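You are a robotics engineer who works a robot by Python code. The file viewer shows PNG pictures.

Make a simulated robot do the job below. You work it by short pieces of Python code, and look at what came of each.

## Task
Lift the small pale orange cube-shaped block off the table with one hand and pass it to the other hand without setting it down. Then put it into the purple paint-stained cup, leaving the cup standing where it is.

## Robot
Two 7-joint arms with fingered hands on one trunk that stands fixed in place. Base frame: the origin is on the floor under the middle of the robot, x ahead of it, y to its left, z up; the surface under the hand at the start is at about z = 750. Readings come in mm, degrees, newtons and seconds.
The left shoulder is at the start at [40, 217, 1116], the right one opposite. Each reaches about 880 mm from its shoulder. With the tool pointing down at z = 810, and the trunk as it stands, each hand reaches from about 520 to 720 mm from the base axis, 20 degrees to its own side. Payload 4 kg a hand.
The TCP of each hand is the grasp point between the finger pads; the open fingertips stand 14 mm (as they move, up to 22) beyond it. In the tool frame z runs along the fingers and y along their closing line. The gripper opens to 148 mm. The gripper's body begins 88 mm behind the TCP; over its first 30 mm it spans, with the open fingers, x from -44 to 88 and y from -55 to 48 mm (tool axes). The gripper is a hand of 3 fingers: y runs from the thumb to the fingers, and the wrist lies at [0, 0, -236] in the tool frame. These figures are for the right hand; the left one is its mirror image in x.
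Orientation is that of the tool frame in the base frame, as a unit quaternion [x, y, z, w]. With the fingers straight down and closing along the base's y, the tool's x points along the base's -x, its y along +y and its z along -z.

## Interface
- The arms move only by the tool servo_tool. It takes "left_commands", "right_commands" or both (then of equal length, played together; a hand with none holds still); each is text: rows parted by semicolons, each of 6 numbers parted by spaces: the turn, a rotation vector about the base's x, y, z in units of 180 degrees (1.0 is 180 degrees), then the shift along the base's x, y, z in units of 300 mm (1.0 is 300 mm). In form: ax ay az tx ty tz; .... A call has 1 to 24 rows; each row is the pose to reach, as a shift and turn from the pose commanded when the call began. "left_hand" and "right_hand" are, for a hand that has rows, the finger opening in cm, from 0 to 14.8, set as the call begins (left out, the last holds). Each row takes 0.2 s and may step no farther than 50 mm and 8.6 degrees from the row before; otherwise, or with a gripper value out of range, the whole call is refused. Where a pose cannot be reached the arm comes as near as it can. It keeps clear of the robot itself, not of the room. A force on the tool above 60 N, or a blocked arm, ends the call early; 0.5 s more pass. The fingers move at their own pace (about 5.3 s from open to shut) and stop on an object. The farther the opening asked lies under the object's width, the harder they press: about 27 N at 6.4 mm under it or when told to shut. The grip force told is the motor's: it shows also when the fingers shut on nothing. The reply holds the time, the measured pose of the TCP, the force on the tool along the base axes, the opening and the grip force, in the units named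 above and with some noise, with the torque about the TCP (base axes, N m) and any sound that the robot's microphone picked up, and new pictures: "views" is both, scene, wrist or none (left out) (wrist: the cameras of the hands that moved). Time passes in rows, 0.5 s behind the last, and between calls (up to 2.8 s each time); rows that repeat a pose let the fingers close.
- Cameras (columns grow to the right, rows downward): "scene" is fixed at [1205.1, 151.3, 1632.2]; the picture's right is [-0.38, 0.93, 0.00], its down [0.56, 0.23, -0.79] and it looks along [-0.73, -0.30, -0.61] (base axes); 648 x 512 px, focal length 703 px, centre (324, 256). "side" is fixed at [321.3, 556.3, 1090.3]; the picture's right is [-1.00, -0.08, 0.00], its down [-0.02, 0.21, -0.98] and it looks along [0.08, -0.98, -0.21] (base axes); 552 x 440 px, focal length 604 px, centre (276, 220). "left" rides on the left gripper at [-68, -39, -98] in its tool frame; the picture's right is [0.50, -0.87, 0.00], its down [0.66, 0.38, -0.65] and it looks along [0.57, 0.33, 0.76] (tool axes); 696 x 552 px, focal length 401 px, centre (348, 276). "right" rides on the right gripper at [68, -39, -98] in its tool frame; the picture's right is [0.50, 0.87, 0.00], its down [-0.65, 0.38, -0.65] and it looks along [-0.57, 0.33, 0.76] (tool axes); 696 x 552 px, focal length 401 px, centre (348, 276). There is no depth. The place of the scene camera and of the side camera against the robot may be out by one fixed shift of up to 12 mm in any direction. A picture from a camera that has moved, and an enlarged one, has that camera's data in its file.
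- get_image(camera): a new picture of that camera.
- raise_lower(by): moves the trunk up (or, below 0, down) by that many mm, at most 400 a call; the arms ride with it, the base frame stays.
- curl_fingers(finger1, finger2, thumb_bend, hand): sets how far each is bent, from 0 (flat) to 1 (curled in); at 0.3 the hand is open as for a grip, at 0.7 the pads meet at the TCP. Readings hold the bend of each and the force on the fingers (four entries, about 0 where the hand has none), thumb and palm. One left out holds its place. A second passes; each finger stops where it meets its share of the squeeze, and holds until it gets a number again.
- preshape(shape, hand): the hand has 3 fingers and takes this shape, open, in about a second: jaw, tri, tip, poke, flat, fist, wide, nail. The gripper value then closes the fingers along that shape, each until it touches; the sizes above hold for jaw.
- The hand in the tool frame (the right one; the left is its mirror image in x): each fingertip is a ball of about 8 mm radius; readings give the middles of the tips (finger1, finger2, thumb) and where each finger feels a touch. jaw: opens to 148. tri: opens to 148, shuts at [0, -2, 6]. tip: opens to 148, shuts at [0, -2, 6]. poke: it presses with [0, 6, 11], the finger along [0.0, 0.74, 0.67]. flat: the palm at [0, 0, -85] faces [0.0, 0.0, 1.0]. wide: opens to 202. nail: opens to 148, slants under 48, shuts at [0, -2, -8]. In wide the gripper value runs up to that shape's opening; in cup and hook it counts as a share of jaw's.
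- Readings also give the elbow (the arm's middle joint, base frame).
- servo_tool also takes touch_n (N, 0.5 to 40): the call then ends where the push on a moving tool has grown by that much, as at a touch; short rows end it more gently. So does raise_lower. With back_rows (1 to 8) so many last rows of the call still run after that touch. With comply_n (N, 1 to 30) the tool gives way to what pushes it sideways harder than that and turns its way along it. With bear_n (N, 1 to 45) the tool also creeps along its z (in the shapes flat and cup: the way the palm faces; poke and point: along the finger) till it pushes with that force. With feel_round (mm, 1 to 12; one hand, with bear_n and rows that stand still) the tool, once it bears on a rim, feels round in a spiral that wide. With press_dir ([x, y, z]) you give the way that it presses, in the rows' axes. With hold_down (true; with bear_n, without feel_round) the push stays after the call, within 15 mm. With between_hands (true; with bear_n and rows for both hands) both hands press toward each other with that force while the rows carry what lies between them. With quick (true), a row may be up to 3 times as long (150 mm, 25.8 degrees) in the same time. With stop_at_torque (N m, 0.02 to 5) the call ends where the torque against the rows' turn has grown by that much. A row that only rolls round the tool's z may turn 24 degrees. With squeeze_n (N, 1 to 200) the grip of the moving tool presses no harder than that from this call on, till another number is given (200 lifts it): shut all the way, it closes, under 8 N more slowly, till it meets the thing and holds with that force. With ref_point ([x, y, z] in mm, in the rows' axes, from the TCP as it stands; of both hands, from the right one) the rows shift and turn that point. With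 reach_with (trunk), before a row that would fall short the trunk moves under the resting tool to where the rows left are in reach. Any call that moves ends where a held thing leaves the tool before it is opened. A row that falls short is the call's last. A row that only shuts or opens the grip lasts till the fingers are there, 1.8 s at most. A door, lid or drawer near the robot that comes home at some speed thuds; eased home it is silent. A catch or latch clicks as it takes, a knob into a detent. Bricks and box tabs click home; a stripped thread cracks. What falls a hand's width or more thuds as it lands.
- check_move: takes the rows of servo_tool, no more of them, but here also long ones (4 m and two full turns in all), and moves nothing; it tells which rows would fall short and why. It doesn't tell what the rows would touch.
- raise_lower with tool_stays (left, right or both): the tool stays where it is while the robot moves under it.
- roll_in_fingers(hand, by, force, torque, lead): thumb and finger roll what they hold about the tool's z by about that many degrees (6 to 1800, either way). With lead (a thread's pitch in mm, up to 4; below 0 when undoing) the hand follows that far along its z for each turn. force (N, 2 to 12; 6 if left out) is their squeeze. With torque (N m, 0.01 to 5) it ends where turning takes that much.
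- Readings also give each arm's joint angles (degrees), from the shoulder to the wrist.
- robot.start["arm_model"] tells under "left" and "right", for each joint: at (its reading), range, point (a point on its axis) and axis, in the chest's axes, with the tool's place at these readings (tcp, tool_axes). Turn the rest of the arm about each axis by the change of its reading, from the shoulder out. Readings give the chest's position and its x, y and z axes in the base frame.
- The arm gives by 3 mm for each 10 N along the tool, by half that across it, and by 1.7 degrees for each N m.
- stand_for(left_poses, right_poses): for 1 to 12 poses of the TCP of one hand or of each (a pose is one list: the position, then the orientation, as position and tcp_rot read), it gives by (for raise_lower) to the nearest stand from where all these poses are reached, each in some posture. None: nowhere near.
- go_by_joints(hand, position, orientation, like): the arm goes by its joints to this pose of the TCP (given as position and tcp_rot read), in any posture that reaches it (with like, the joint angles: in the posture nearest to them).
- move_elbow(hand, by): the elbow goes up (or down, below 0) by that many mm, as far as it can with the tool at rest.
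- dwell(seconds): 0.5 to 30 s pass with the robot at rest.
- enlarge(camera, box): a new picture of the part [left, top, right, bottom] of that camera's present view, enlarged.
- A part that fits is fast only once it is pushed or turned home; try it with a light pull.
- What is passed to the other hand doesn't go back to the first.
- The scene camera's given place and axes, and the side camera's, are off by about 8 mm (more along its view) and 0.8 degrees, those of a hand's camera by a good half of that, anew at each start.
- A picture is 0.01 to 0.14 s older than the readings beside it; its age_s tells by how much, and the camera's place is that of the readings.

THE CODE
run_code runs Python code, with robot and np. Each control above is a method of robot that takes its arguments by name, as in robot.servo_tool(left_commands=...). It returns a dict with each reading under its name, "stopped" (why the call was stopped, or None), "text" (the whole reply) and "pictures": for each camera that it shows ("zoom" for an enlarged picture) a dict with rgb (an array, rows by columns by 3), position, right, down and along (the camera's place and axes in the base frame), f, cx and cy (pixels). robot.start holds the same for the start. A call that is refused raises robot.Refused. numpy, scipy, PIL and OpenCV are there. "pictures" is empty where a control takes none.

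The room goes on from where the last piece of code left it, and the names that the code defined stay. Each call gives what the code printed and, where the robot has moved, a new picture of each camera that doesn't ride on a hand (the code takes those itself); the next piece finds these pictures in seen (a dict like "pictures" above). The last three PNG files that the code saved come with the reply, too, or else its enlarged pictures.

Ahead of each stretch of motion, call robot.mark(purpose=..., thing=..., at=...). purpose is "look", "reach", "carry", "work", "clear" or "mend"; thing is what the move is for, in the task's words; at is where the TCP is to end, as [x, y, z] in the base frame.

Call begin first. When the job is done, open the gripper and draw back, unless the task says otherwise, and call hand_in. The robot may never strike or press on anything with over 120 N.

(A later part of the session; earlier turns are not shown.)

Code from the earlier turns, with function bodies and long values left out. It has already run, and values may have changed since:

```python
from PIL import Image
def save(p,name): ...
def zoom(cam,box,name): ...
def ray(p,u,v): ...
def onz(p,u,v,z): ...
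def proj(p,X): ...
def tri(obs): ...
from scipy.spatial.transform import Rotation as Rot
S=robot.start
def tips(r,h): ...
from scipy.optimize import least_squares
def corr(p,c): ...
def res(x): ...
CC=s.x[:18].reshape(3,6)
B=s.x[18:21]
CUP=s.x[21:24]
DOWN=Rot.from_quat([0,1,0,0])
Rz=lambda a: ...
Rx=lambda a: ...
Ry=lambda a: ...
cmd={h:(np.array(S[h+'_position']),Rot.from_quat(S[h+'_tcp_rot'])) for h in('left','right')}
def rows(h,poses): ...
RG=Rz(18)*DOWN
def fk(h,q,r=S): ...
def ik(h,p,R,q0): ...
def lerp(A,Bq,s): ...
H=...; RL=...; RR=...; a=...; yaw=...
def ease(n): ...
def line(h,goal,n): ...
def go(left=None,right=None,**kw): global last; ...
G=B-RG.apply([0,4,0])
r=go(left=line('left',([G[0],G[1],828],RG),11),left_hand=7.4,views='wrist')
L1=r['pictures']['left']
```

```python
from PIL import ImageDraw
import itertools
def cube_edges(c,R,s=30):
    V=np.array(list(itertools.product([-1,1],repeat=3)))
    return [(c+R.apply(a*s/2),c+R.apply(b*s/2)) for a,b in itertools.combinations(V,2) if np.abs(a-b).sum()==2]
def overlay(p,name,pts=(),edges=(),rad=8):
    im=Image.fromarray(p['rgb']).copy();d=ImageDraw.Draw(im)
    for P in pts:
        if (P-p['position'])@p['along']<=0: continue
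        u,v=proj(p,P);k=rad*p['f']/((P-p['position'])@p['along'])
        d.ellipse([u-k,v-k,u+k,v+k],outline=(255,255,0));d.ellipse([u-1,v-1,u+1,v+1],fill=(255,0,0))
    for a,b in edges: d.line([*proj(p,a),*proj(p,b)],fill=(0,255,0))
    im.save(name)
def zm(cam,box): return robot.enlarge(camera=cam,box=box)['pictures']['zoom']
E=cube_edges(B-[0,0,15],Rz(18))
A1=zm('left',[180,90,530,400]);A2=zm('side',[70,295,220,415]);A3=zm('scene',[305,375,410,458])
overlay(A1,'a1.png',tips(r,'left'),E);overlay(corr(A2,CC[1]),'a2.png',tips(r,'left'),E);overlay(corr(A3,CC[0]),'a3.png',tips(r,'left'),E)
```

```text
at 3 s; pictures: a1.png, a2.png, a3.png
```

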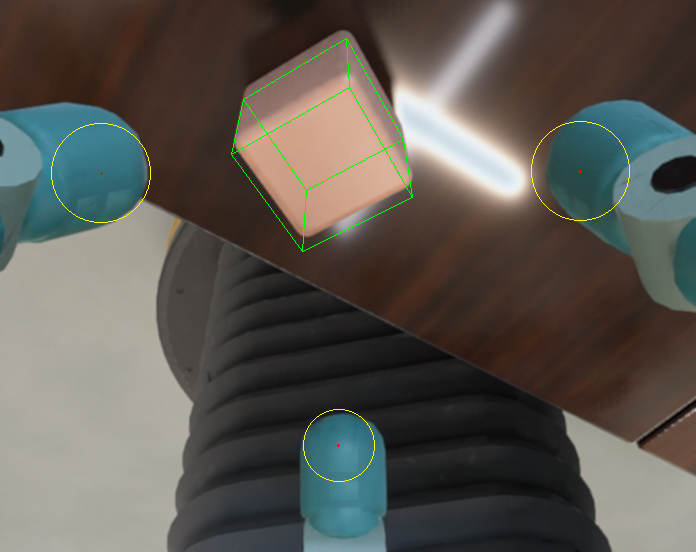

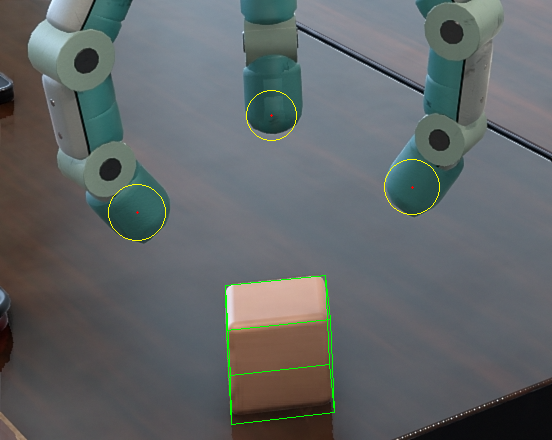

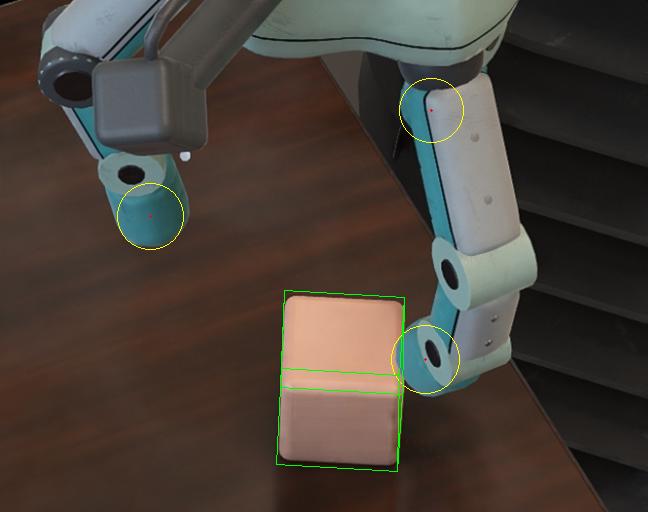

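```python
G=B+[0.6,0,0]-RG.apply([0,4,0]);G[2]=778.5
off=np.array([1.3,-0.8,-0.7])
robot.mark(purpose='reach',thing='small pale orange cube-shaped block',at=G.tolist())
r=go(left=line('left',(G+off,RG),6),left_hand=5.0,views='wrist')
A1=zm('left',[200,130,500,380]);A2=zm('side',[85,335,205,420]);A3=zm('scene',[305,385,410,468])
overlay(A1,'a1.png',tips(r,'left'),E);overlay(corr(A2,CC[1]),'a2.png',tips(r,'left'),E);overlay(corr(A3,CC[0]),'a3.png',tips(r,'left'),E)
```

```text
time_s: 5.0
left_position: [517.2, -53.6, 777.0]
left_tcp_rot: [-0.155, 0.988, -0.002, -0.001]
left_wrist_force: [-0.1, 0.4, -0.4]
left_ft_torque: [0.02, -0.02, -0.03]
left_finger_gap: 48.9
left_finger_force: 0.0
left_shape: jaw
left_bend: [0.57, 0.57, 0.57]
left_finger forces: [0.1, 0.1, 0.1, 0.0, 0.0, 0.0]
left_fingertips: [[-28.0, 15.9, 6.0], [28.2, 15.3, 6.1], [-0.5, -33.2, 6.4]]
left_joint angles: [82.4, 2.4, -97.2, 74.1, -124.6, 96.3, -28.7]
left_elbow: [402.1, 203.5, 1062.5]
right_position: [325.7, -409.6, 1094.6]
right_tcp_rot: [0.001, 1.0, 0.0, 0.0]
right_wrist_force: [-0.1, 0.0, 0.2]
right_ft_torque: [-0.01, -0.02, -0.02]
right_finger_gap: 148.1
right_finger_force: 0.0
right_shape: jaw
right_bend: [0.3, 0.3, 0.3]
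right_finger forces: [0.0, 0.0, 0.0, 0.0, 0.0, 0.0]
right_fingertips: [[71.1, 41.1, 5.7], [-70.4, 41.1, 6.1], [-0.4, -81.7, 5.7]]
right_joint angles: [0.6, 121.8, 16.3, 115.1, -89.7, 109.3, 84.5]
right_elbow: [67.7, -525.0, 1316.8]
left joints allow a turn about the tool's z of: [150.0, -220.0]
trunk travel left (down, up): [-286.0, 220.0]
chest position: [5.9, -2.5, 1115.6]
chest axes: [[1.0, 0.0, -0.0039], [0.0, 1.0, 0.002], [0.0039, -0.002, 1.0]]
at 5 s; pictures: scene, side, a1.png, a2.png, a3.png
```

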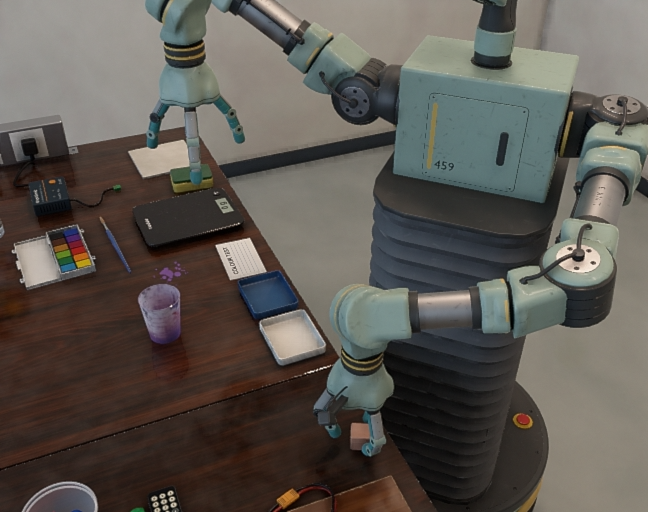

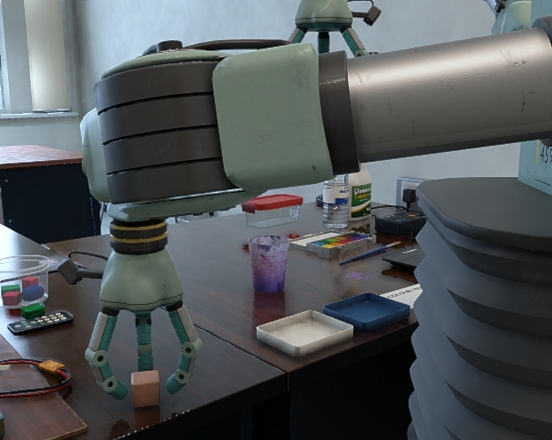

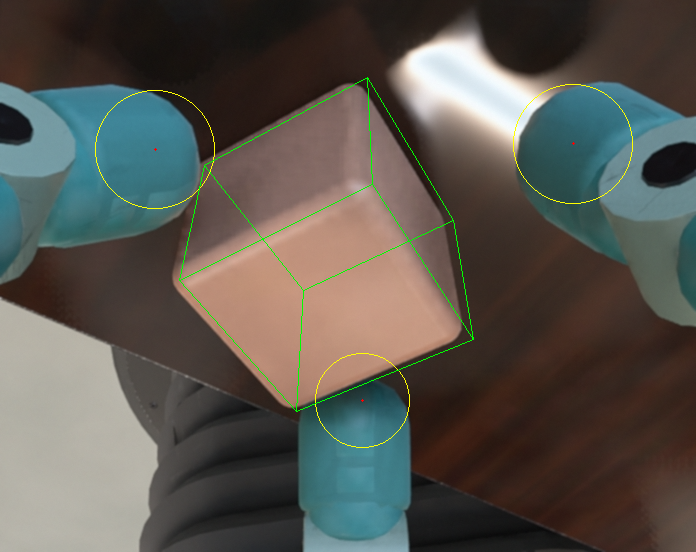

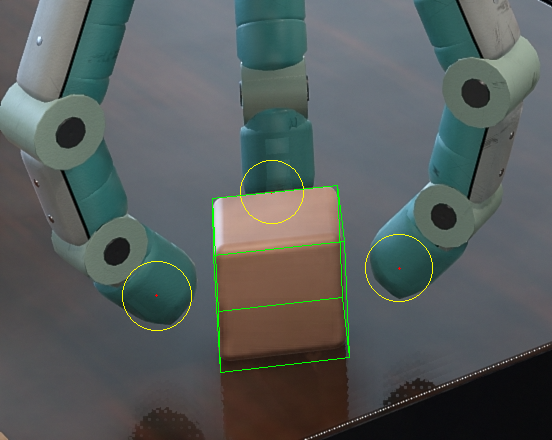

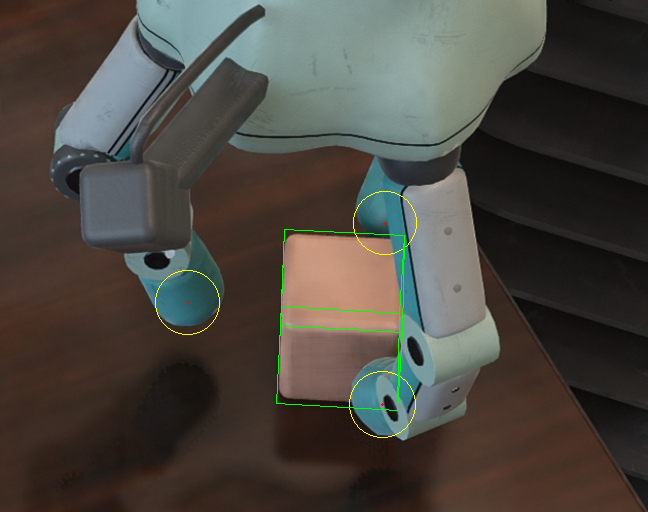

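```python
r=go(left=line('left',(G+[0,0.3,0.5],RG),3)+[(G+[0,0.3,0.5],RG)]*4,left_hand=1.6,squeeze_n=10,views='wrist')
A1=zm('left',[200,130,500,380]);A2=zm('side',[85,335,205,420]);A3=zm('scene',[305,385,410,468])
overlay(A1,'a1.png',tips(r,'left'),E);overlay(corr(A2,CC[1]),'a2.png',tips(r,'left'),E);overlay(corr(A3,CC[0]),'a3.png',tips(r,'left'),E)
```

```text
time_s: 7.1
left_position: [516.7, -51.0, 779.3]
left_tcp_rot: [-0.155, 0.988, -0.002, 0.0]
left_wrist_force: [0.3, 0.5, -0.2]
left_mean force: [0.07, -0.28, -0.07]
left_ft_torque: [0.02, -0.05, -0.01]
left_finger_gap: 32.1
left_finger_force: 9.7
left_shape: jaw
left_bend: [0.62, 0.62, 0.62]
left_finger forces: [7.5, 7.5, 0.0, 0.0, 5.3, 0.0]
left_fingertips: [[-20.7, 10.4, 5.1], [21.5, 9.7, 4.9], [-0.1, -19.0, 3.9]]
left_touch: [[-14.6, 10.0, 5.2], [14.9, 9.8, 4.8], [-0.5, -12.3, 4.2]]
left_joint angles: [82.6, 2.9, -97.2, 75.0, -124.6, 96.4, -28.4]
left_elbow: [401.8, 205.5, 1066.8]
right_position: [325.7, -409.6, 1094.6]
right_tcp_rot: [0.001, 1.0, 0.0, 0.0]
right_wrist_force: [-0.8, -0.6, 0.0]
right_mean force: [0.11, -0.07, -0.09]
right_ft_torque: [0.03, -0.01, -0.03]
right_finger_gap: 148.1
right_finger_force: 0.1
right_shape: jaw
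right_bend: [0.3, 0.3, 0.3]
right_finger forces: [0.0, 0.0, 0.0, 0.0, 0.1, 0.0]
right_fingertips: [[71.1, 41.1, 5.7], [-70.4, 41.1, 6.1], [-0.4, -81.7, 5.7]]
right_joint angles: [0.6, 121.8, 16.3, 115.1, -89.7, 109.3, 84.5]
right_elbow: [67.7, -525.0, 1316.8]
left joints allow a turn about the tool's z of: [150.0, -220.0]
trunk travel left (down, up): [-286.0, 220.0]
chest position: [5.9, -2.4, 1115.6]
chest axes: [[1.0, 0.0, -0.0038], [0.0, 1.0, 0.002], [0.0038, -0.002, 1.0]]
at 7 s; pictures: scene, side, a1.png, a2.png, a3.png
```

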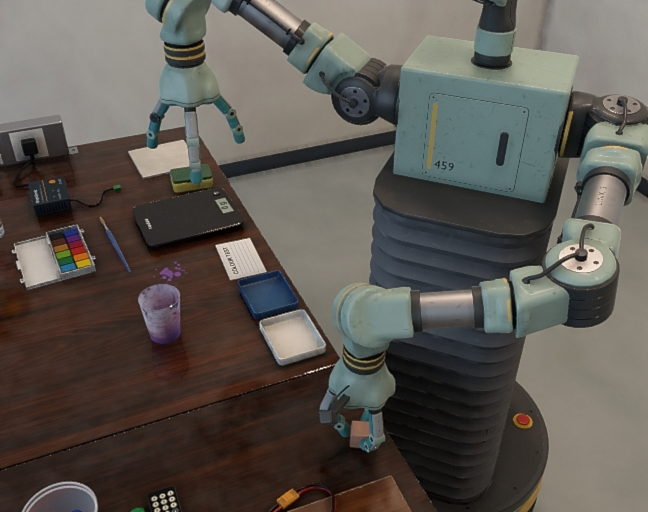

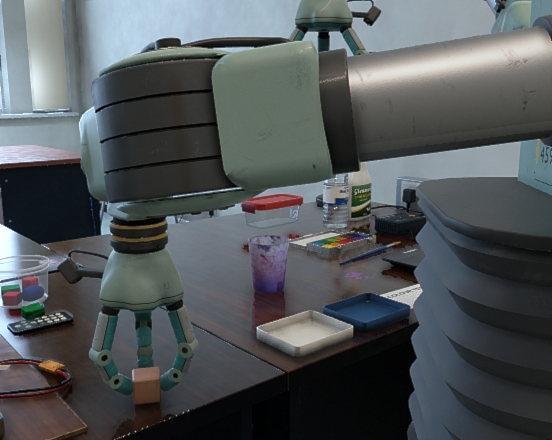

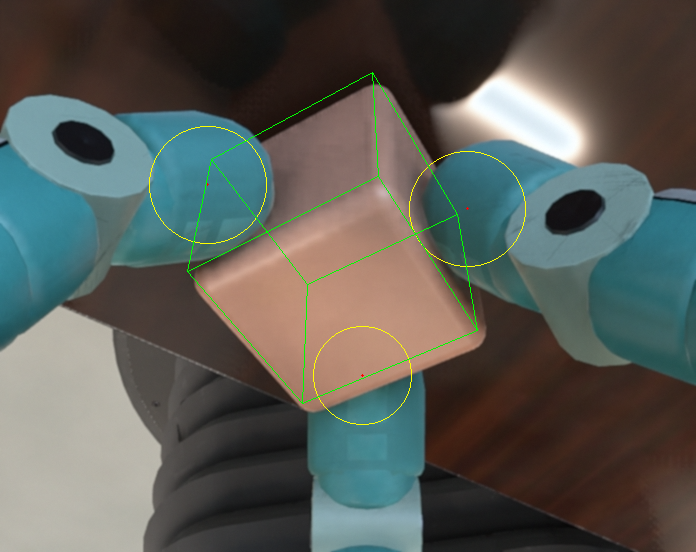

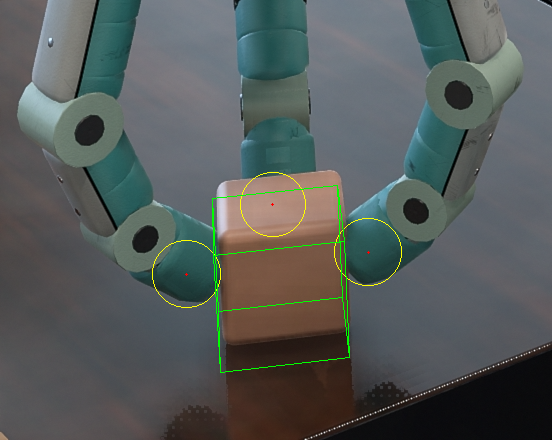

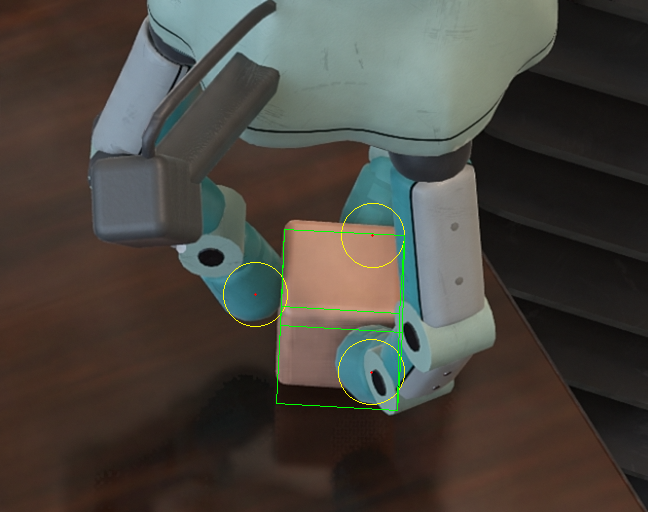

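```python
H=np.array([440,-150,1010.]);t=85
RL=Rx(t-180)*DOWN;RR=Rx(t)*DOWN;a=RL.apply([0,0,1])
cL=np.array([0.15,2.4,9.0]);cR=np.array([0,3.0,13.5])
PL=H-RL.apply(cL);PR=H-RR.apply(cR)
sm=lambda t:(lambda c:c*c*(3-2*c))(np.clip(t,0,1))
n=22;Lp=[];Rp=[]
for i in range(1,n+1):
    t_=i/n
    p,R=lerp(cmd['left'],(PL,RL),sm((t_-0.14)/0.86))
    p[2]=cmd['left'][0][2]+(PL[2]-cmd['left'][0][2])*sm(t_/0.75)
    Lp.append((p,R));Rp.append(lerp(cmd['right'],(PR+50*a,RR),sm(t_)))
c=robot.check_move(left_commands=rows('left',Lp+[Lp[-1]]),right_commands=rows('right',Rp+[(PR,RR)]))['text'];print(c)
if c.startswith('every row'):
    robot.mark(purpose='carry',thing='small pale orange cube-shaped block, to the other hand',at=PL.tolist())
    r=go(left=Lp,right=Rp,right_hand=5.6,views='wrist')
    save(r['pictures']['left'],'l.png');save(r['pictures']['right'],'r.png');print(PL,PR)
```

```text
every row is in reach
left fingertips at the last pose, as now bent (base frame): [[460.0, -146.0, 1002.0], [418.0, -146.0, 1002.0], [439.0, -142.0, 1031.0]]
right fingertips at the last pose, as now bent (base frame): [[367.0, -152.0, 1050.0], [509.0, -152.0, 1050.0], [438.0, -163.0, 928.0]]
time_s: 12.8
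left_position: [438.9, -140.3, 1012.0]
left_tcp_rot: [-0.001, -0.674, 0.739, 0.001]
left_wrist_force: [0.0, 0.6, -0.2]
left_ft_torque: [0.0, -0.02, 0.01]
left_finger_gap: 32.1
left_finger_force: 10.1
left_shape: jaw
left_bend: [0.62, 0.62, 0.63]
left_finger forces: [8.6, 8.8, 0.1, 0.0, 3.7, 0.1]
left_fingertips: [[-20.1, 11.2, 5.0], [19.7, 10.3, 4.5], [-0.3, -17.7, 4.5]]
left_touch: [[-15.6, 11.1, 4.9], [14.9, 11.4, 4.4], [0.1, -11.5, 4.1]]
left_joint angles: [41.6, 16.3, -45.1, 108.3, -91.8, 45.1, -54.9]
left_elbow: [292.1, 297.0, 860.5]
right_position: [438.4, -209.9, 1012.7]
right_tcp_rot: [0.002, 0.737, 0.676, 0.0]
right_wrist_force: [-0.2, -0.6, 0.1]
right_ft_torque: [0.02, 0.0, 0.01]
right_finger_gap: 55.9
right_finger_force: 0.2
right_shape: jaw
right_bend: [0.55, 0.55, 0.55]
right_finger forces: [0.1, 0.1, 0.0, 0.0, 0.0, 0.0]
right_fingertips: [[31.3, 18.2, 6.4], [-31.3, 17.8, 5.7], [0.5, -35.6, 6.6]]
right_joint angles: [-62.8, 116.4, 35.8, 100.6, -1.6, 73.4, 37.2]
right_elbow: [209.6, -535.6, 1176.2]
left joints allow a turn about the tool's z of: [110.0, -230.0]
right joints allow a turn about the tool's z of: [180.0, -210.0]
trunk travel left (down, up): [-286.0, 220.0]
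chest position: [3.7, -1.4, 1115.0]
chest axes: [[1.0, 0.0, -0.004], [0.0, 1.0, 0.0015], [0.004, -0.0015, 1.0]]
[ 440.15  -140.825 1011.606] [ 440.    -163.71  1008.188]
at 13 s; pictures: scene, side, l.png, r.png
```

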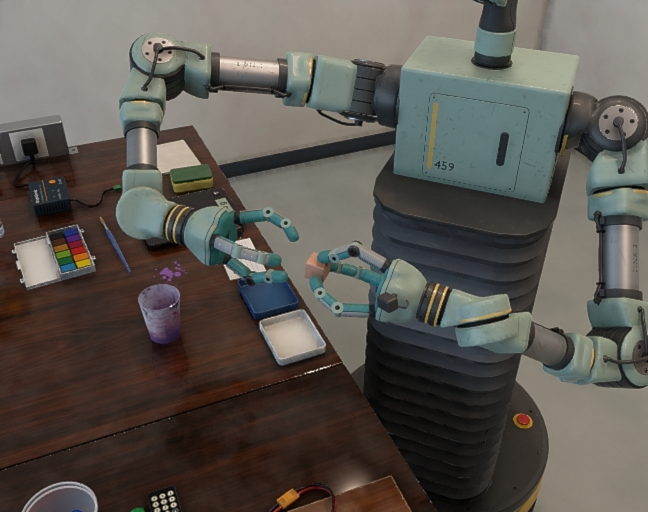

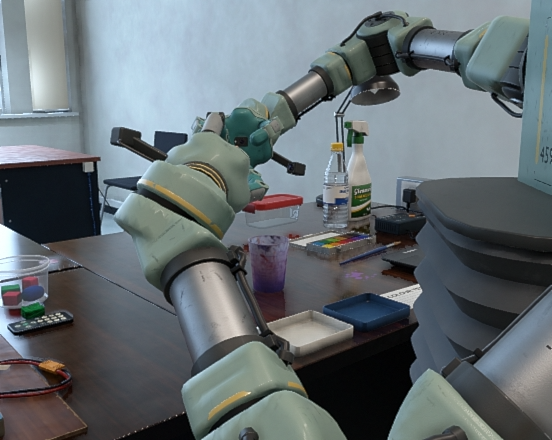

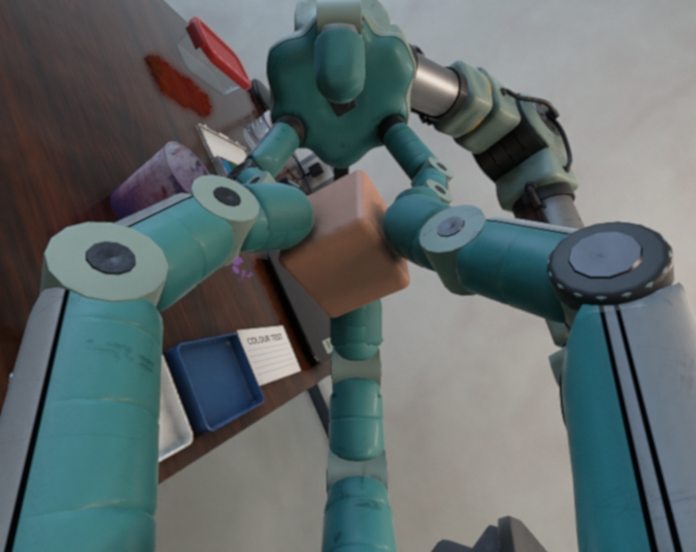

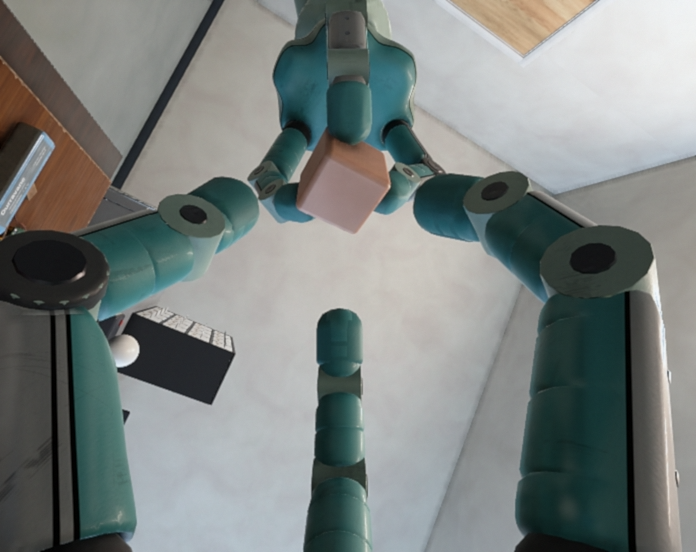

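```python
def pose(r,h): return np.array(r[h+'_position']),Rot.from_quat(r[h+'_tcp_rot'])
pl,Rl=pose(r,'left');cL=np.array([-0.3,3.2,9.0])
E=cube_edges(pl+Rl.apply(cL),Rl,29.5);T=np.r_[tips(r,'left'),tips(r,'right')]
A1=zm('left',[220,140,480,346]);A2=zm('right',[250,100,440,250]);A3=zm('scene',[255,220,365,307])
overlay(A1,'a1.png',T,E);overlay(A2,'a2.png',T,E);overlay(corr(A3,CC[0]),'a3.png',T,E)
```

```text
at 13 s; pictures: a1.png, a2.png, a3.png
```

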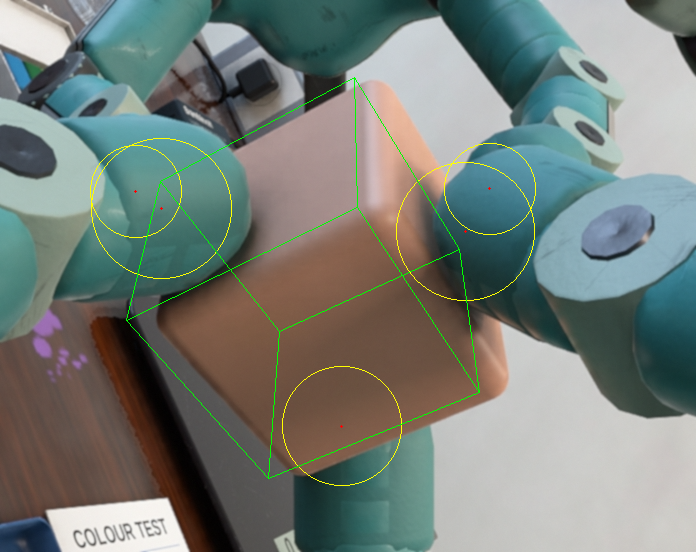

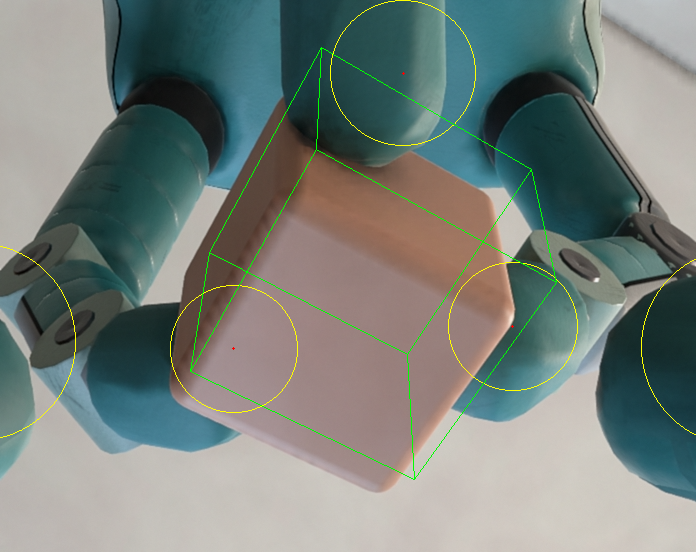

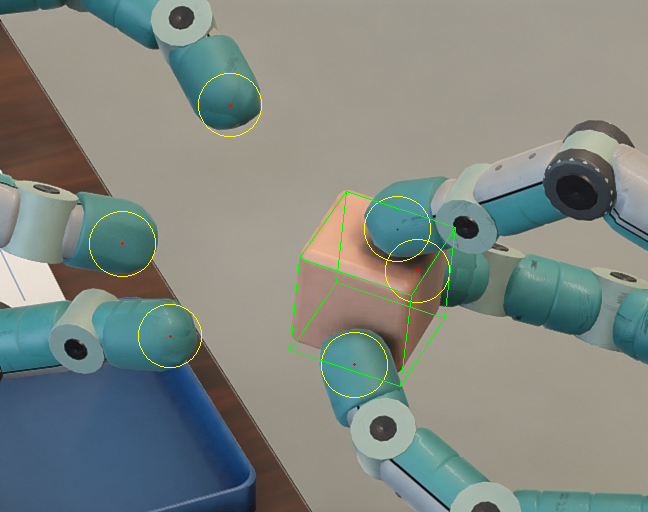

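```python
cL=np.array([-0.3,2.8,9.0]);Hc=pl+Rl.apply(cL)
PR=Hc-RR.apply([0,3,13.5]);print(PR,A2['position'],r['pictures']['right']['position'])
robot.mark(purpose='reach',thing='small pale orange cube-shaped block, in the left hand',at=PR.tolist())
r=go(right=line('right',(PR+[0.8,-2.0,0],RR),7),right_hand=5.0,views='wrist')
def look():
    global A1,A2,A3,E
    pl,Rl=pose(last,'left');pr,Rr=pose(last,'right');c=pl+Rl.apply(cL)
    print('cube in right',Rr.inv().apply(c-pr))
    E=cube_edges(c,Rl,29.5);T=np.r_[tips(last,'left'),tips(last,'right')]
    print(np.linalg.norm(T[:3,None]-T[None,3:],axis=2))
    A1=zm('left',[220,120,480,326]);A2=zm('right',[210,120,470,326]);A3=zm('scene',[260,220,370,307])
    overlay(A1,'a1.png',T,E);overlay(A2,'a2.png',T,E);overlay(corr(A3,CC[0]),'a3.png',T,E)
look()
```

```text
[ 439.174 -163.23  1008.226] [ 370.6 -312.6  983.3] [ 370.6 -312.6  983.3]
time_s: 14.5
left_position: [439.0, -140.2, 1011.8]
left_tcp_rot: [0.0, -0.674, 0.739, 0.0]
left_wrist_force: [0.0, -0.8, -0.1]
left_ft_torque: [0.02, 0.01, 0.04]
left_finger_gap: 32.2
left_finger_force: 9.6
left_shape: jaw
left_bend: [0.62, 0.62, 0.63]
left_finger forces: [8.6, 8.8, 0.0, 0.0, 3.3, 0.1]
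left_fingertips: [[-21.4, 11.6, 5.2], [19.7, 10.3, 4.5], [-0.3, -17.7, 4.5]]
left_touch: [[-15.1, 10.7, 5.1], [14.9, 10.8, 5.2], [-0.1, -12.1, 3.9]]
left_joint angles: [41.6, 16.3, -45.2, 108.4, -91.9, 45.0, -54.8]
left_elbow: [292.5, 298.2, 865.1]
right_position: [439.2, -162.3, 1009.8]
right_tcp_rot: [0.002, 0.737, 0.676, 0.0]
right_wrist_force: [-0.1, 0.0, 0.1]
right_ft_torque: [-0.04, 0.02, 0.01]
right_finger_gap: 49.6
right_finger_force: 0.0
right_shape: jaw
right_bend: [0.57, 0.57, 0.56]
right_finger forces: [0.1, 0.0, 0.0, 0.0, 0.1, 0.1]
right_fingertips: [[28.0, 16.7, 6.1], [-28.6, 15.5, 6.0], [1.2, -33.1, 6.8]]
right_joint angles: [-59.6, 124.9, 27.6, 105.9, 12.7, 67.8, 27.5]
right_elbow: [244.4, -507.6, 1205.1]
right joints allow a turn about the tool's z of: [170.0, -210.0]
trunk travel left (down, up): [-286.0, 220.0]
chest position: [3.8, -1.1, 1114.6]
chest axes: [[1.0, 0.0, -0.0041], [0.0, 1.0, 0.0013], [0.0041, -0.0013, 1.0]]
cube in right [-0.062  1.148 12.83 ]
[[55.861 26.502 35.316]
 [26.914 54.427 34.213]
 [30.6   31.418 55.761]]
at 14 s; pictures: scene, side, a1.png, a2.png, a3.png
```

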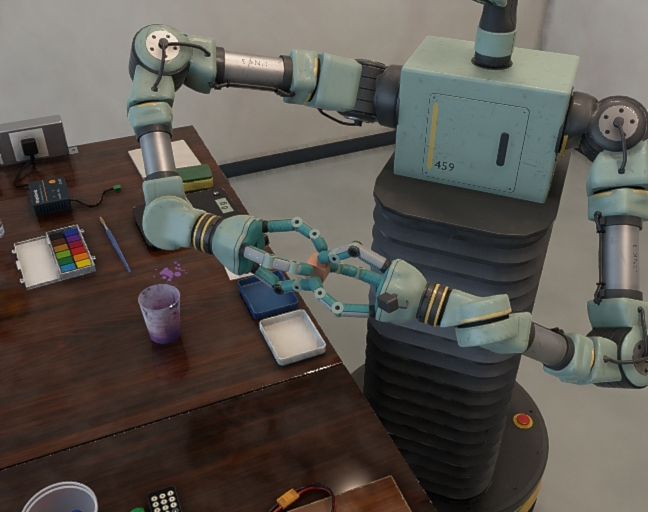

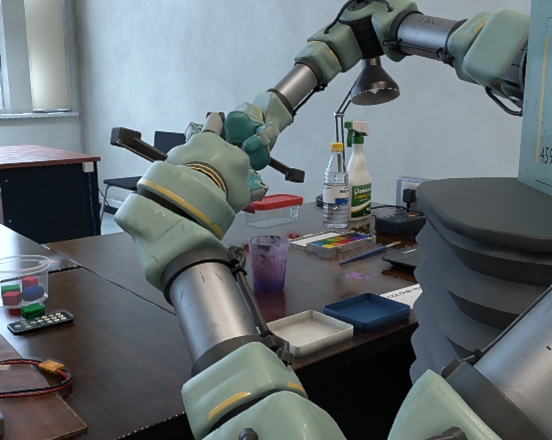

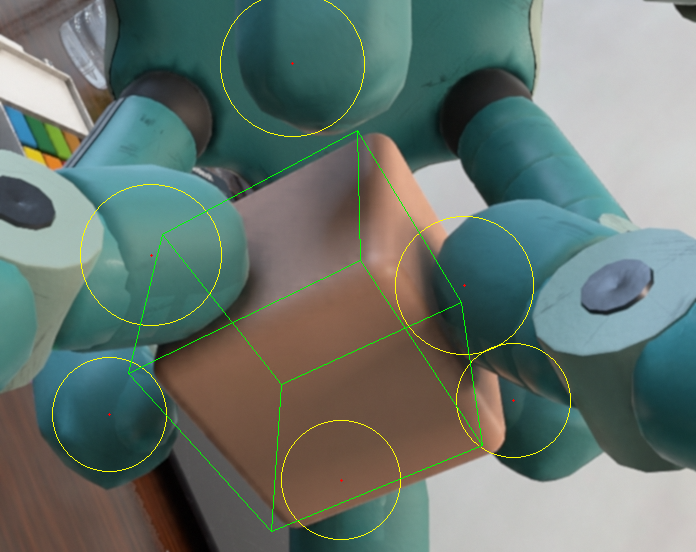

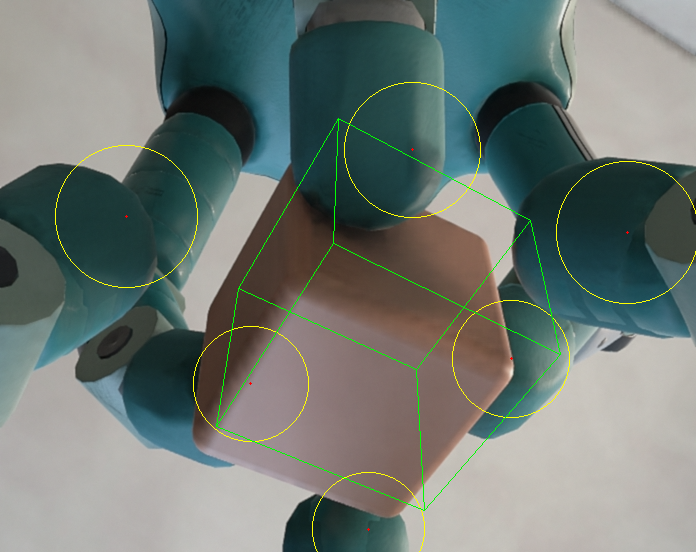

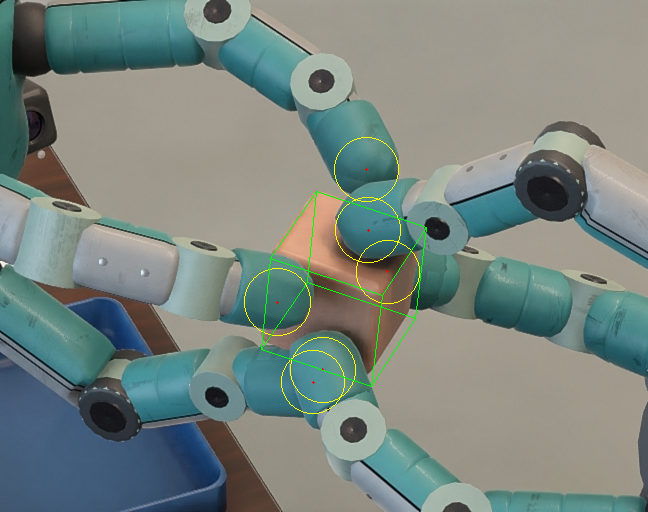

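```python
P2=cmd['right'][0]+RR.apply([0,-2.3,0])
r=go(right=[(P2,RR)],right_hand=4.3)
pr,Rr=pose(r,'right');pl,Rl=pose(r,'left');cc=Rr.inv().apply(pl+Rl.apply(cL)-pr);print(cc)
if abs(cc[0])<1.5 and 2.2<cc[1]<4.8 and 11<cc[2]<15.5:
    r=go(right=[(P2,RR)]*5,right_hand=1.6,squeeze_n=10)
look()
```

```text
time_s: 15.2
left_position: [438.8, -140.4, 1011.8]
left_tcp_rot: [-0.001, -0.674, 0.739, 0.001]
left_wrist_force: [-0.1, -0.4, -0.6]
left_ft_torque: [-0.03, 0.01, 0.01]
left_finger_gap: 32.2
left_finger_force: 10.3
left_shape: jaw
left_bend: [0.62, 0.62, 0.63]
left_finger forces: [8.4, 8.8, 0.0, 0.1, 3.2, 0.0]
left_fingertips: [[-21.4, 11.6, 5.2], [19.7, 10.3, 4.5], [-0.3, -17.7, 4.5]]
left_touch: [[-14.8, 10.9, 4.8], [15.1, 11.0, 5.7], [-0.1, -12.0, 3.7]]
left_joint angles: [41.6, 16.3, -45.2, 108.4, -91.9, 45.0, -54.8]
left_elbow: [292.5, 298.2, 865.1]
right_position: [439.5, -162.5, 1006.8]
right_tcp_rot: [0.002, 0.737, 0.676, 0.0]
right_wrist_force: [-0.8, -0.4, 0.5]
right_ft_torque: [-0.01, 0.0, 0.01]
right_finger_gap: 41.9
right_finger_force: 0.0
right_shape: jaw
right_bend: [0.61, 0.6, 0.59]
right_finger forces: [0.0, 0.1, 0.0, 0.1, 0.1, 0.0]
right_fingertips: [[23.1, 12.3, 4.8], [-22.2, 12.4, 5.4], [-0.3, -26.3, 5.2]]
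right_joint angles: [-60.0, 124.9, 27.7, 105.7, 12.6, 67.9, 27.3]
right_elbow: [243.5, -508.1, 1201.6]
right joints allow a turn about the tool's z of: [170.0, -210.0]
trunk travel left (down, up): [-286.0, 220.0]
chest position: [3.8, -1.2, 1114.7]
chest axes: [[1.0, 0.0, -0.0041], [0.0, 1.0, 0.0014], [0.0041, -0.0014, 1.0]]
[ 0.472  4.136 12.569]
time_s: 17.2
left_position: [438.8, -140.7, 1011.6]
left_tcp_rot: [-0.001, -0.674, 0.739, 0.001]
left_wrist_force: [-1.4, -1.8, -1.2]
left_mean force: [-0.47, -0.94, -1.57]
left_ft_torque: [0.02, -0.01, -0.01]
left_finger_gap: 31.6
left_finger_force: 9.9
left_shape: jaw
left_bend: [0.62, 0.62, 0.63]
left_finger forces: [8.6, 9.7, 0.0, 0.0, 2.2, 0.0]
left_fingertips: [[-20.1, 11.1, 4.7], [19.7, 10.3, 4.5], [-0.3, -17.7, 4.5]]
left_touch: [[-14.7, 11.3, 4.7], [15.4, 10.6, 4.0], [0.1, -12.0, 3.9]]
left_joint angles: [41.6, 16.3, -45.2, 108.4, -91.9, 45.0, -54.7]
left_elbow: [292.5, 298.2, 865.1]
right_position: [439.6, -162.1, 1007.0]
right_tcp_rot: [0.002, 0.737, 0.676, 0.0]
right_wrist_force: [0.3, 1.5, 0.9]
right_mean force: [0.48, 0.95, 1.51]
right_ft_torque: [0.01, 0.04, 0.0]
right_finger_gap: 32.8
right_finger_force: 10.0
right_shape: jaw
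right_bend: [0.63, 0.62, 0.62]
right_finger forces: [7.0, 8.0, 0.1, 0.0, 3.2, 0.1]
right_fingertips: [[20.1, 10.3, 5.6], [-20.7, 9.7, 4.9], [-0.5, -17.8, 3.9]]
right_touch: [[15.5, 9.9, 4.9], [-14.9, 9.7, 4.8], [0.2, -11.6, 3.1]]
right_joint angles: [-60.0, 124.9, 27.7, 105.8, 12.7, 67.8, 27.3]
right_elbow: [243.5, -508.1, 1201.6]
right joints allow a turn about the tool's z of: [170.0, -210.0]
trunk travel left (down, up): [-286.0, 220.0]
chest position: [3.8, -1.2, 1114.7]
chest axes: [[1.0, 0.0, -0.0041], [0.0, 1.0, 0.0013], [0.0041, -0.0013, 1.0]]
cube in right [ 0.569  3.676 11.906]
[[43.382 18.25  26.009]
 [17.83  44.921 28.132]
 [26.274 28.261 43.823]]
at 17 s; pictures: scene, side, a1.png, a2.png, a3.png
```

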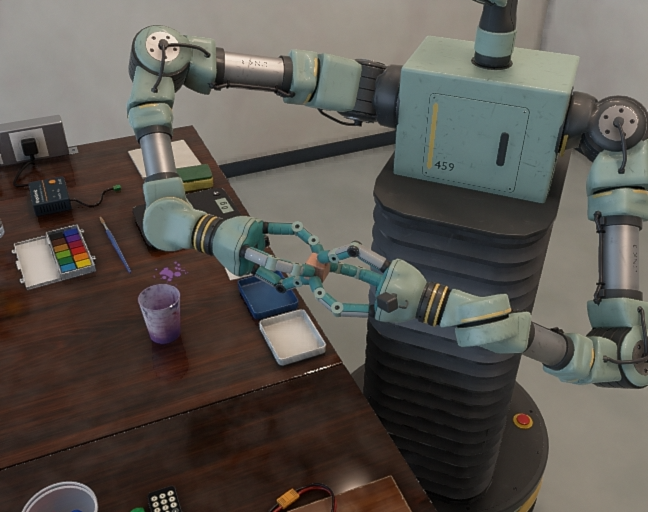

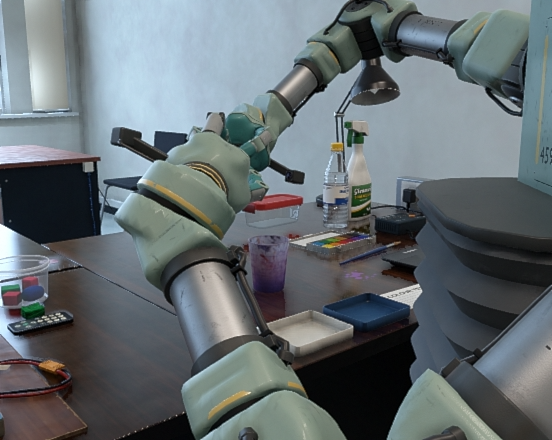

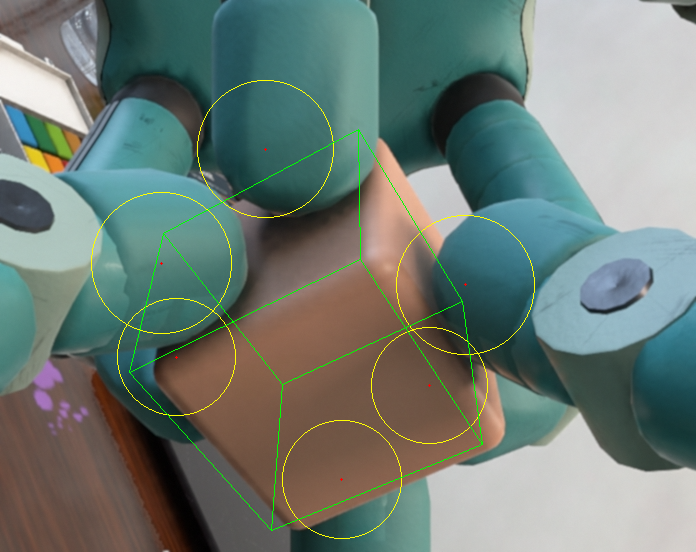

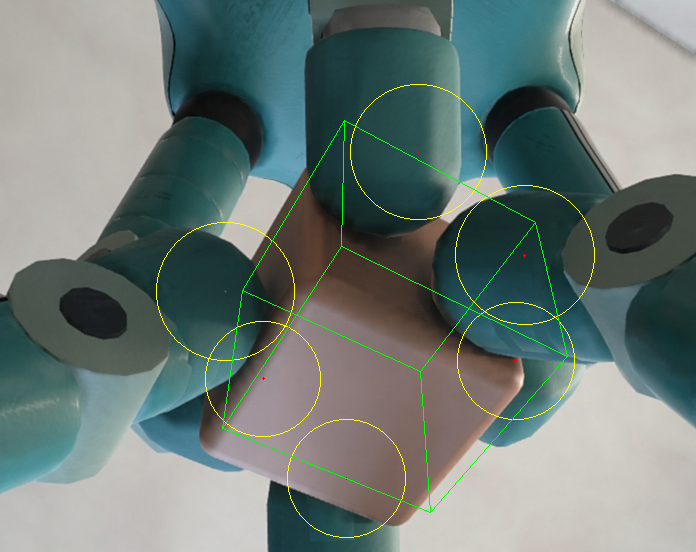

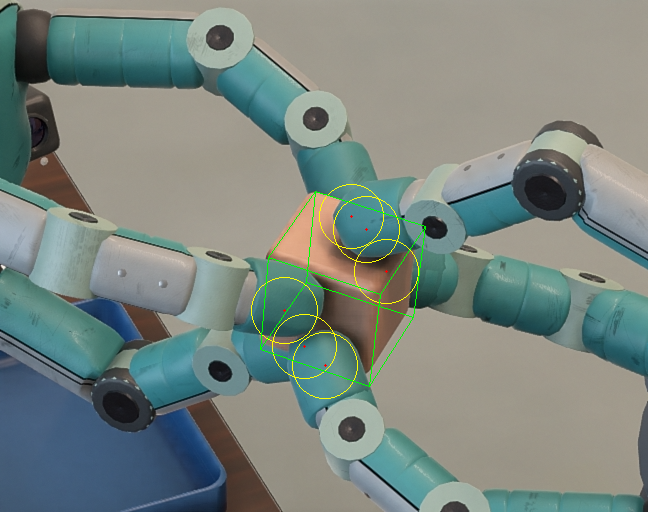

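```python
PB=cmd['left'][0]-110*a
robot.mark(purpose='clear',thing='small pale orange cube-shaped block, now in the right hand',at=PB.tolist())
r=go(left=[cmd['left']]*4+line('left',(PB,RL),8),left_hand=8.0)
pr,Rr=pose(r,'right');cR=np.array([0.2,3.2,11.5])
E=cube_edges(pr+Rr.apply(cR),Rr,29.5);T=tips(r,'right')
A1=zm('left',[260,20,440,163]);A2=zm('right',[210,120,470,326]);A3=zm('scene',[260,220,370,307])
overlay(A1,'a1.png',T,E);overlay(A2,'a2.png',T,E);overlay(corr(A3,CC[0]),'a3.png',T,E)
```

```text
time_s: 21.2
left_position: [440.2, -31.1, 1003.0]
left_tcp_rot: [0.001, -0.674, 0.738, 0.0]
left_wrist_force: [-0.2, 0.0, 0.3]
left_ft_torque: [0.0, -0.02, -0.01]
left_finger_gap: 79.5
left_finger_force: 0.1
left_shape: jaw
left_bend: [0.49, 0.49, 0.48]
left_finger forces: [0.0, 0.0, 0.1, 0.1, 0.0, 0.0]
left_fingertips: [[-40.5, 23.7, 6.0], [41.2, 23.5, 6.1], [-0.7, -48.1, 4.5]]
left_joint angles: [35.7, 29.1, -35.4, 111.9, -78.5, 53.8, -67.5]
left_elbow: [251.5, 376.6, 865.5]
right_position: [439.5, -162.4, 1006.6]
right_tcp_rot: [0.002, 0.737, 0.676, 0.0]
right_wrist_force: [-0.5, 0.7, 0.2]
right_ft_torque: [0.0, -0.02, 0.01]
right_finger_gap: 32.5
right_finger_force: 9.6
right_shape: jaw
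right_bend: [0.62, 0.62, 0.62]
right_finger forces: [8.2, 8.3, 0.0, 0.1, 3.1, 0.0]
right_fingertips: [[19.9, 11.1, 4.1], [-20.8, 11.4, 4.9], [-0.5, -17.8, 3.9]]
right_touch: [[15.2, 10.0, 5.4], [-14.9, 10.5, 4.1], [0.2, -11.7, 4.0]]
right_joint angles: [-60.1, 124.8, 27.7, 105.7, 12.5, 68.0, 27.2]
right_elbow: [243.5, -507.1, 1201.9]
left joints allow a turn about the tool's z of: [100.0, -360.0]
trunk travel left (down, up): [-286.0, 220.0]
chest position: [4.9, -1.2, 1114.7]
chest axes: [[1.0, 0.0, -0.004], [0.0, 1.0, 0.0009], [0.004, -0.0009, 1.0]]
at 21 s; pictures: scene, side, a1.png, a2.png, a3.png
```

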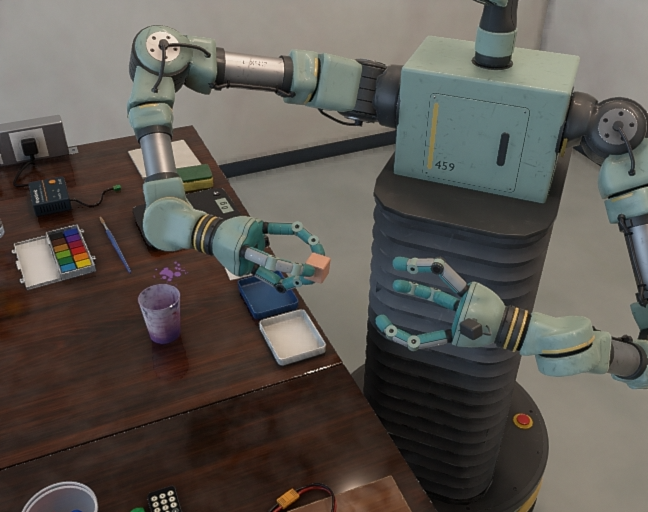

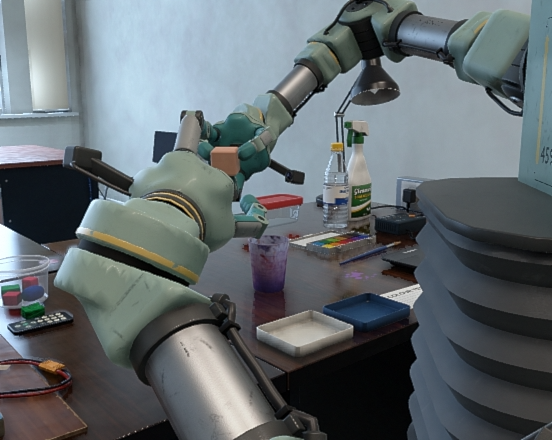

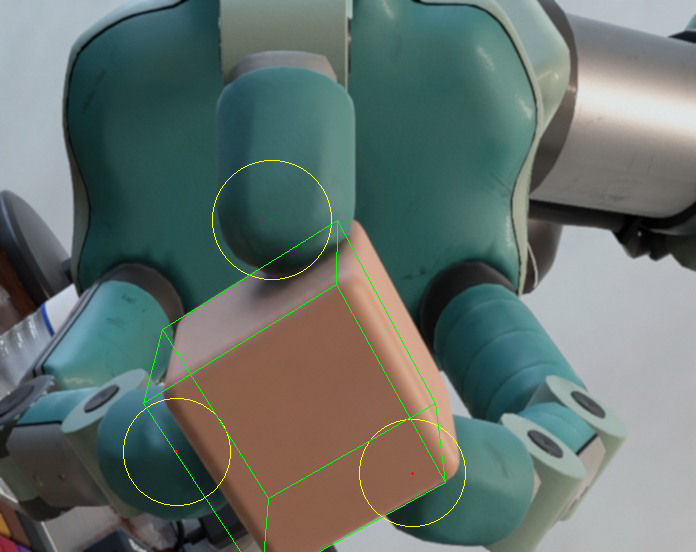

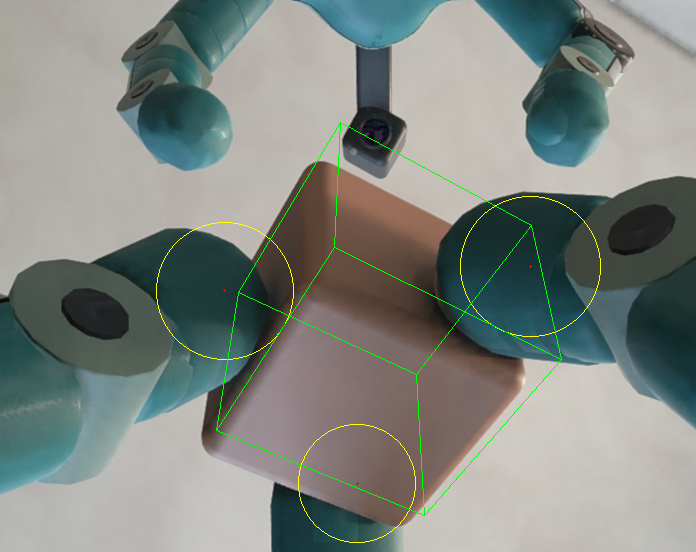

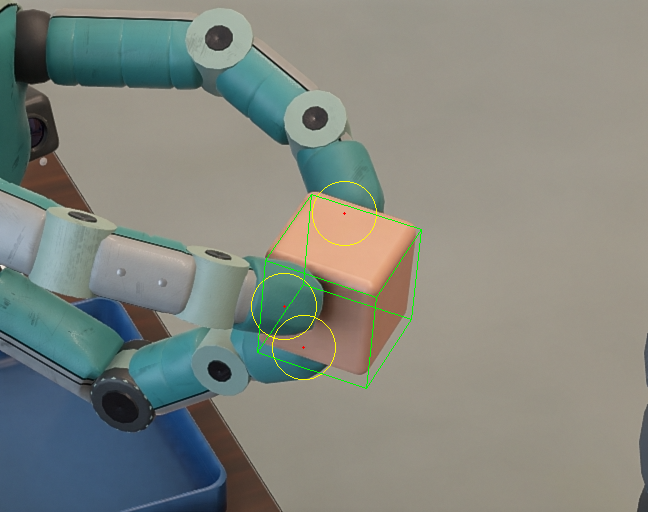

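```python
PC=CUP-DOWN.apply([cR[0],cR[1],0]);PC[2]=855
n=20;Rp=[]
for i in range(1,n+1):
    t_=i/n
    p,R=lerp(cmd['right'],(PC+[0,0,32],DOWN),sm(t_/0.92))
    p[2]=cmd['right'][0][2]+(PC[2]+32-cmd['right'][0][2])*sm((t_-0.2)/0.8)
    Rp.append((p,R))
c=robot.check_move(right_commands=rows('right',Rp+[(PC,DOWN)]))['text'];print(c)
if c.startswith('every row'):
    robot.mark(purpose='carry',thing='small pale orange cube-shaped block, into the purple paint-stained cup',at=PC.tolist())
    r=go(right=Rp,views='wrist')
    def look2():
        global A1,A2,A3
        pr,Rr=pose(last,'right');T=tips(last,'right')
        th=np.linspace(0,2*np.pi,41);ring=CUP+36*np.c_[np.cos(th),np.sin(th),0*th]
        E=cube_edges(pr+Rr.apply(cR),Rr,29.5)+list(zip(ring,ring[1:]))
        A1=zm('side',[215,195,325,300]);A2=zm('right',[170,70,510,340]);A3=zm('scene',[105,245,215,350])
        overlay(corr(A1,CC[1]),'a1.png',T,E);overlay(A2,'a2.png',T,E);overlay(corr(A3,CC[0]),'a3.png',T,E)
    look2()
```

```text
every row is in reach
right fingertips at the last pose, as now bent (base frame): [[395.0, -452.0, 852.0], [436.0, -452.0, 852.0], [415.0, -481.0, 853.0]]
time_s: 25.6
left_position: [439.8, -31.6, 1002.9]
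left_tcp_rot: [0.001, -0.674, 0.738, 0.0]
left_wrist_force: [-1.1, -0.4, 0.4]
left_ft_torque: [0.0, -0.01, 0.02]
left_finger_gap: 79.5
left_finger_force: 0.1
left_shape: jaw
left_bend: [0.49, 0.49, 0.48]
left_finger forces: [0.0, 0.0, 0.0, 0.0, 0.0, 0.0]
left_fingertips: [[-40.5, 23.7, 6.0], [41.2, 23.5, 6.1], [-0.7, -48.1, 4.5]]
left_joint angles: [35.6, 29.1, -35.4, 111.9, -78.5, 53.7, -67.6]
left_elbow: [251.5, 376.6, 865.5]
right_position: [415.8, -462.4, 887.4]
right_tcp_rot: [0.0, 1.0, 0.002, -0.001]
right_wrist_force: [-0.5, 0.2, -0.6]
right_ft_torque: [0.0, -0.03, 0.01]
right_finger_gap: 32.6
right_finger_force: 10.0
right_shape: jaw
right_bend: [0.63, 0.62, 0.62]
right_finger forces: [9.0, 8.9, 0.1, 0.0, 2.7, 0.1]
right_fingertips: [[19.9, 11.1, 4.1], [-20.8, 11.4, 4.9], [-0.5, -17.8, 3.9]]
right_touch: [[15.0, 11.2, 5.2], [-15.4, 11.3, 5.1], [-1.0, -12.3, 4.0]]
right_joint angles: [-33.0, 135.8, -5.4, 105.0, -64.3, 49.8, 86.7]
right_elbow: [207.7, -473.7, 1319.4]
right joints allow a turn about the tool's z of: [100.0, -260.0]
trunk travel left (down, up): [-286.0, 220.0]
chest position: [4.7, -1.4, 1114.8]
chest axes: [[1.0, 0.0, -0.0038], [0.0, 1.0, 0.0011], [0.0038, -0.0011, 1.0]]
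at 26 s; pictures: scene, side, a1.png, a2.png, a3.png
```

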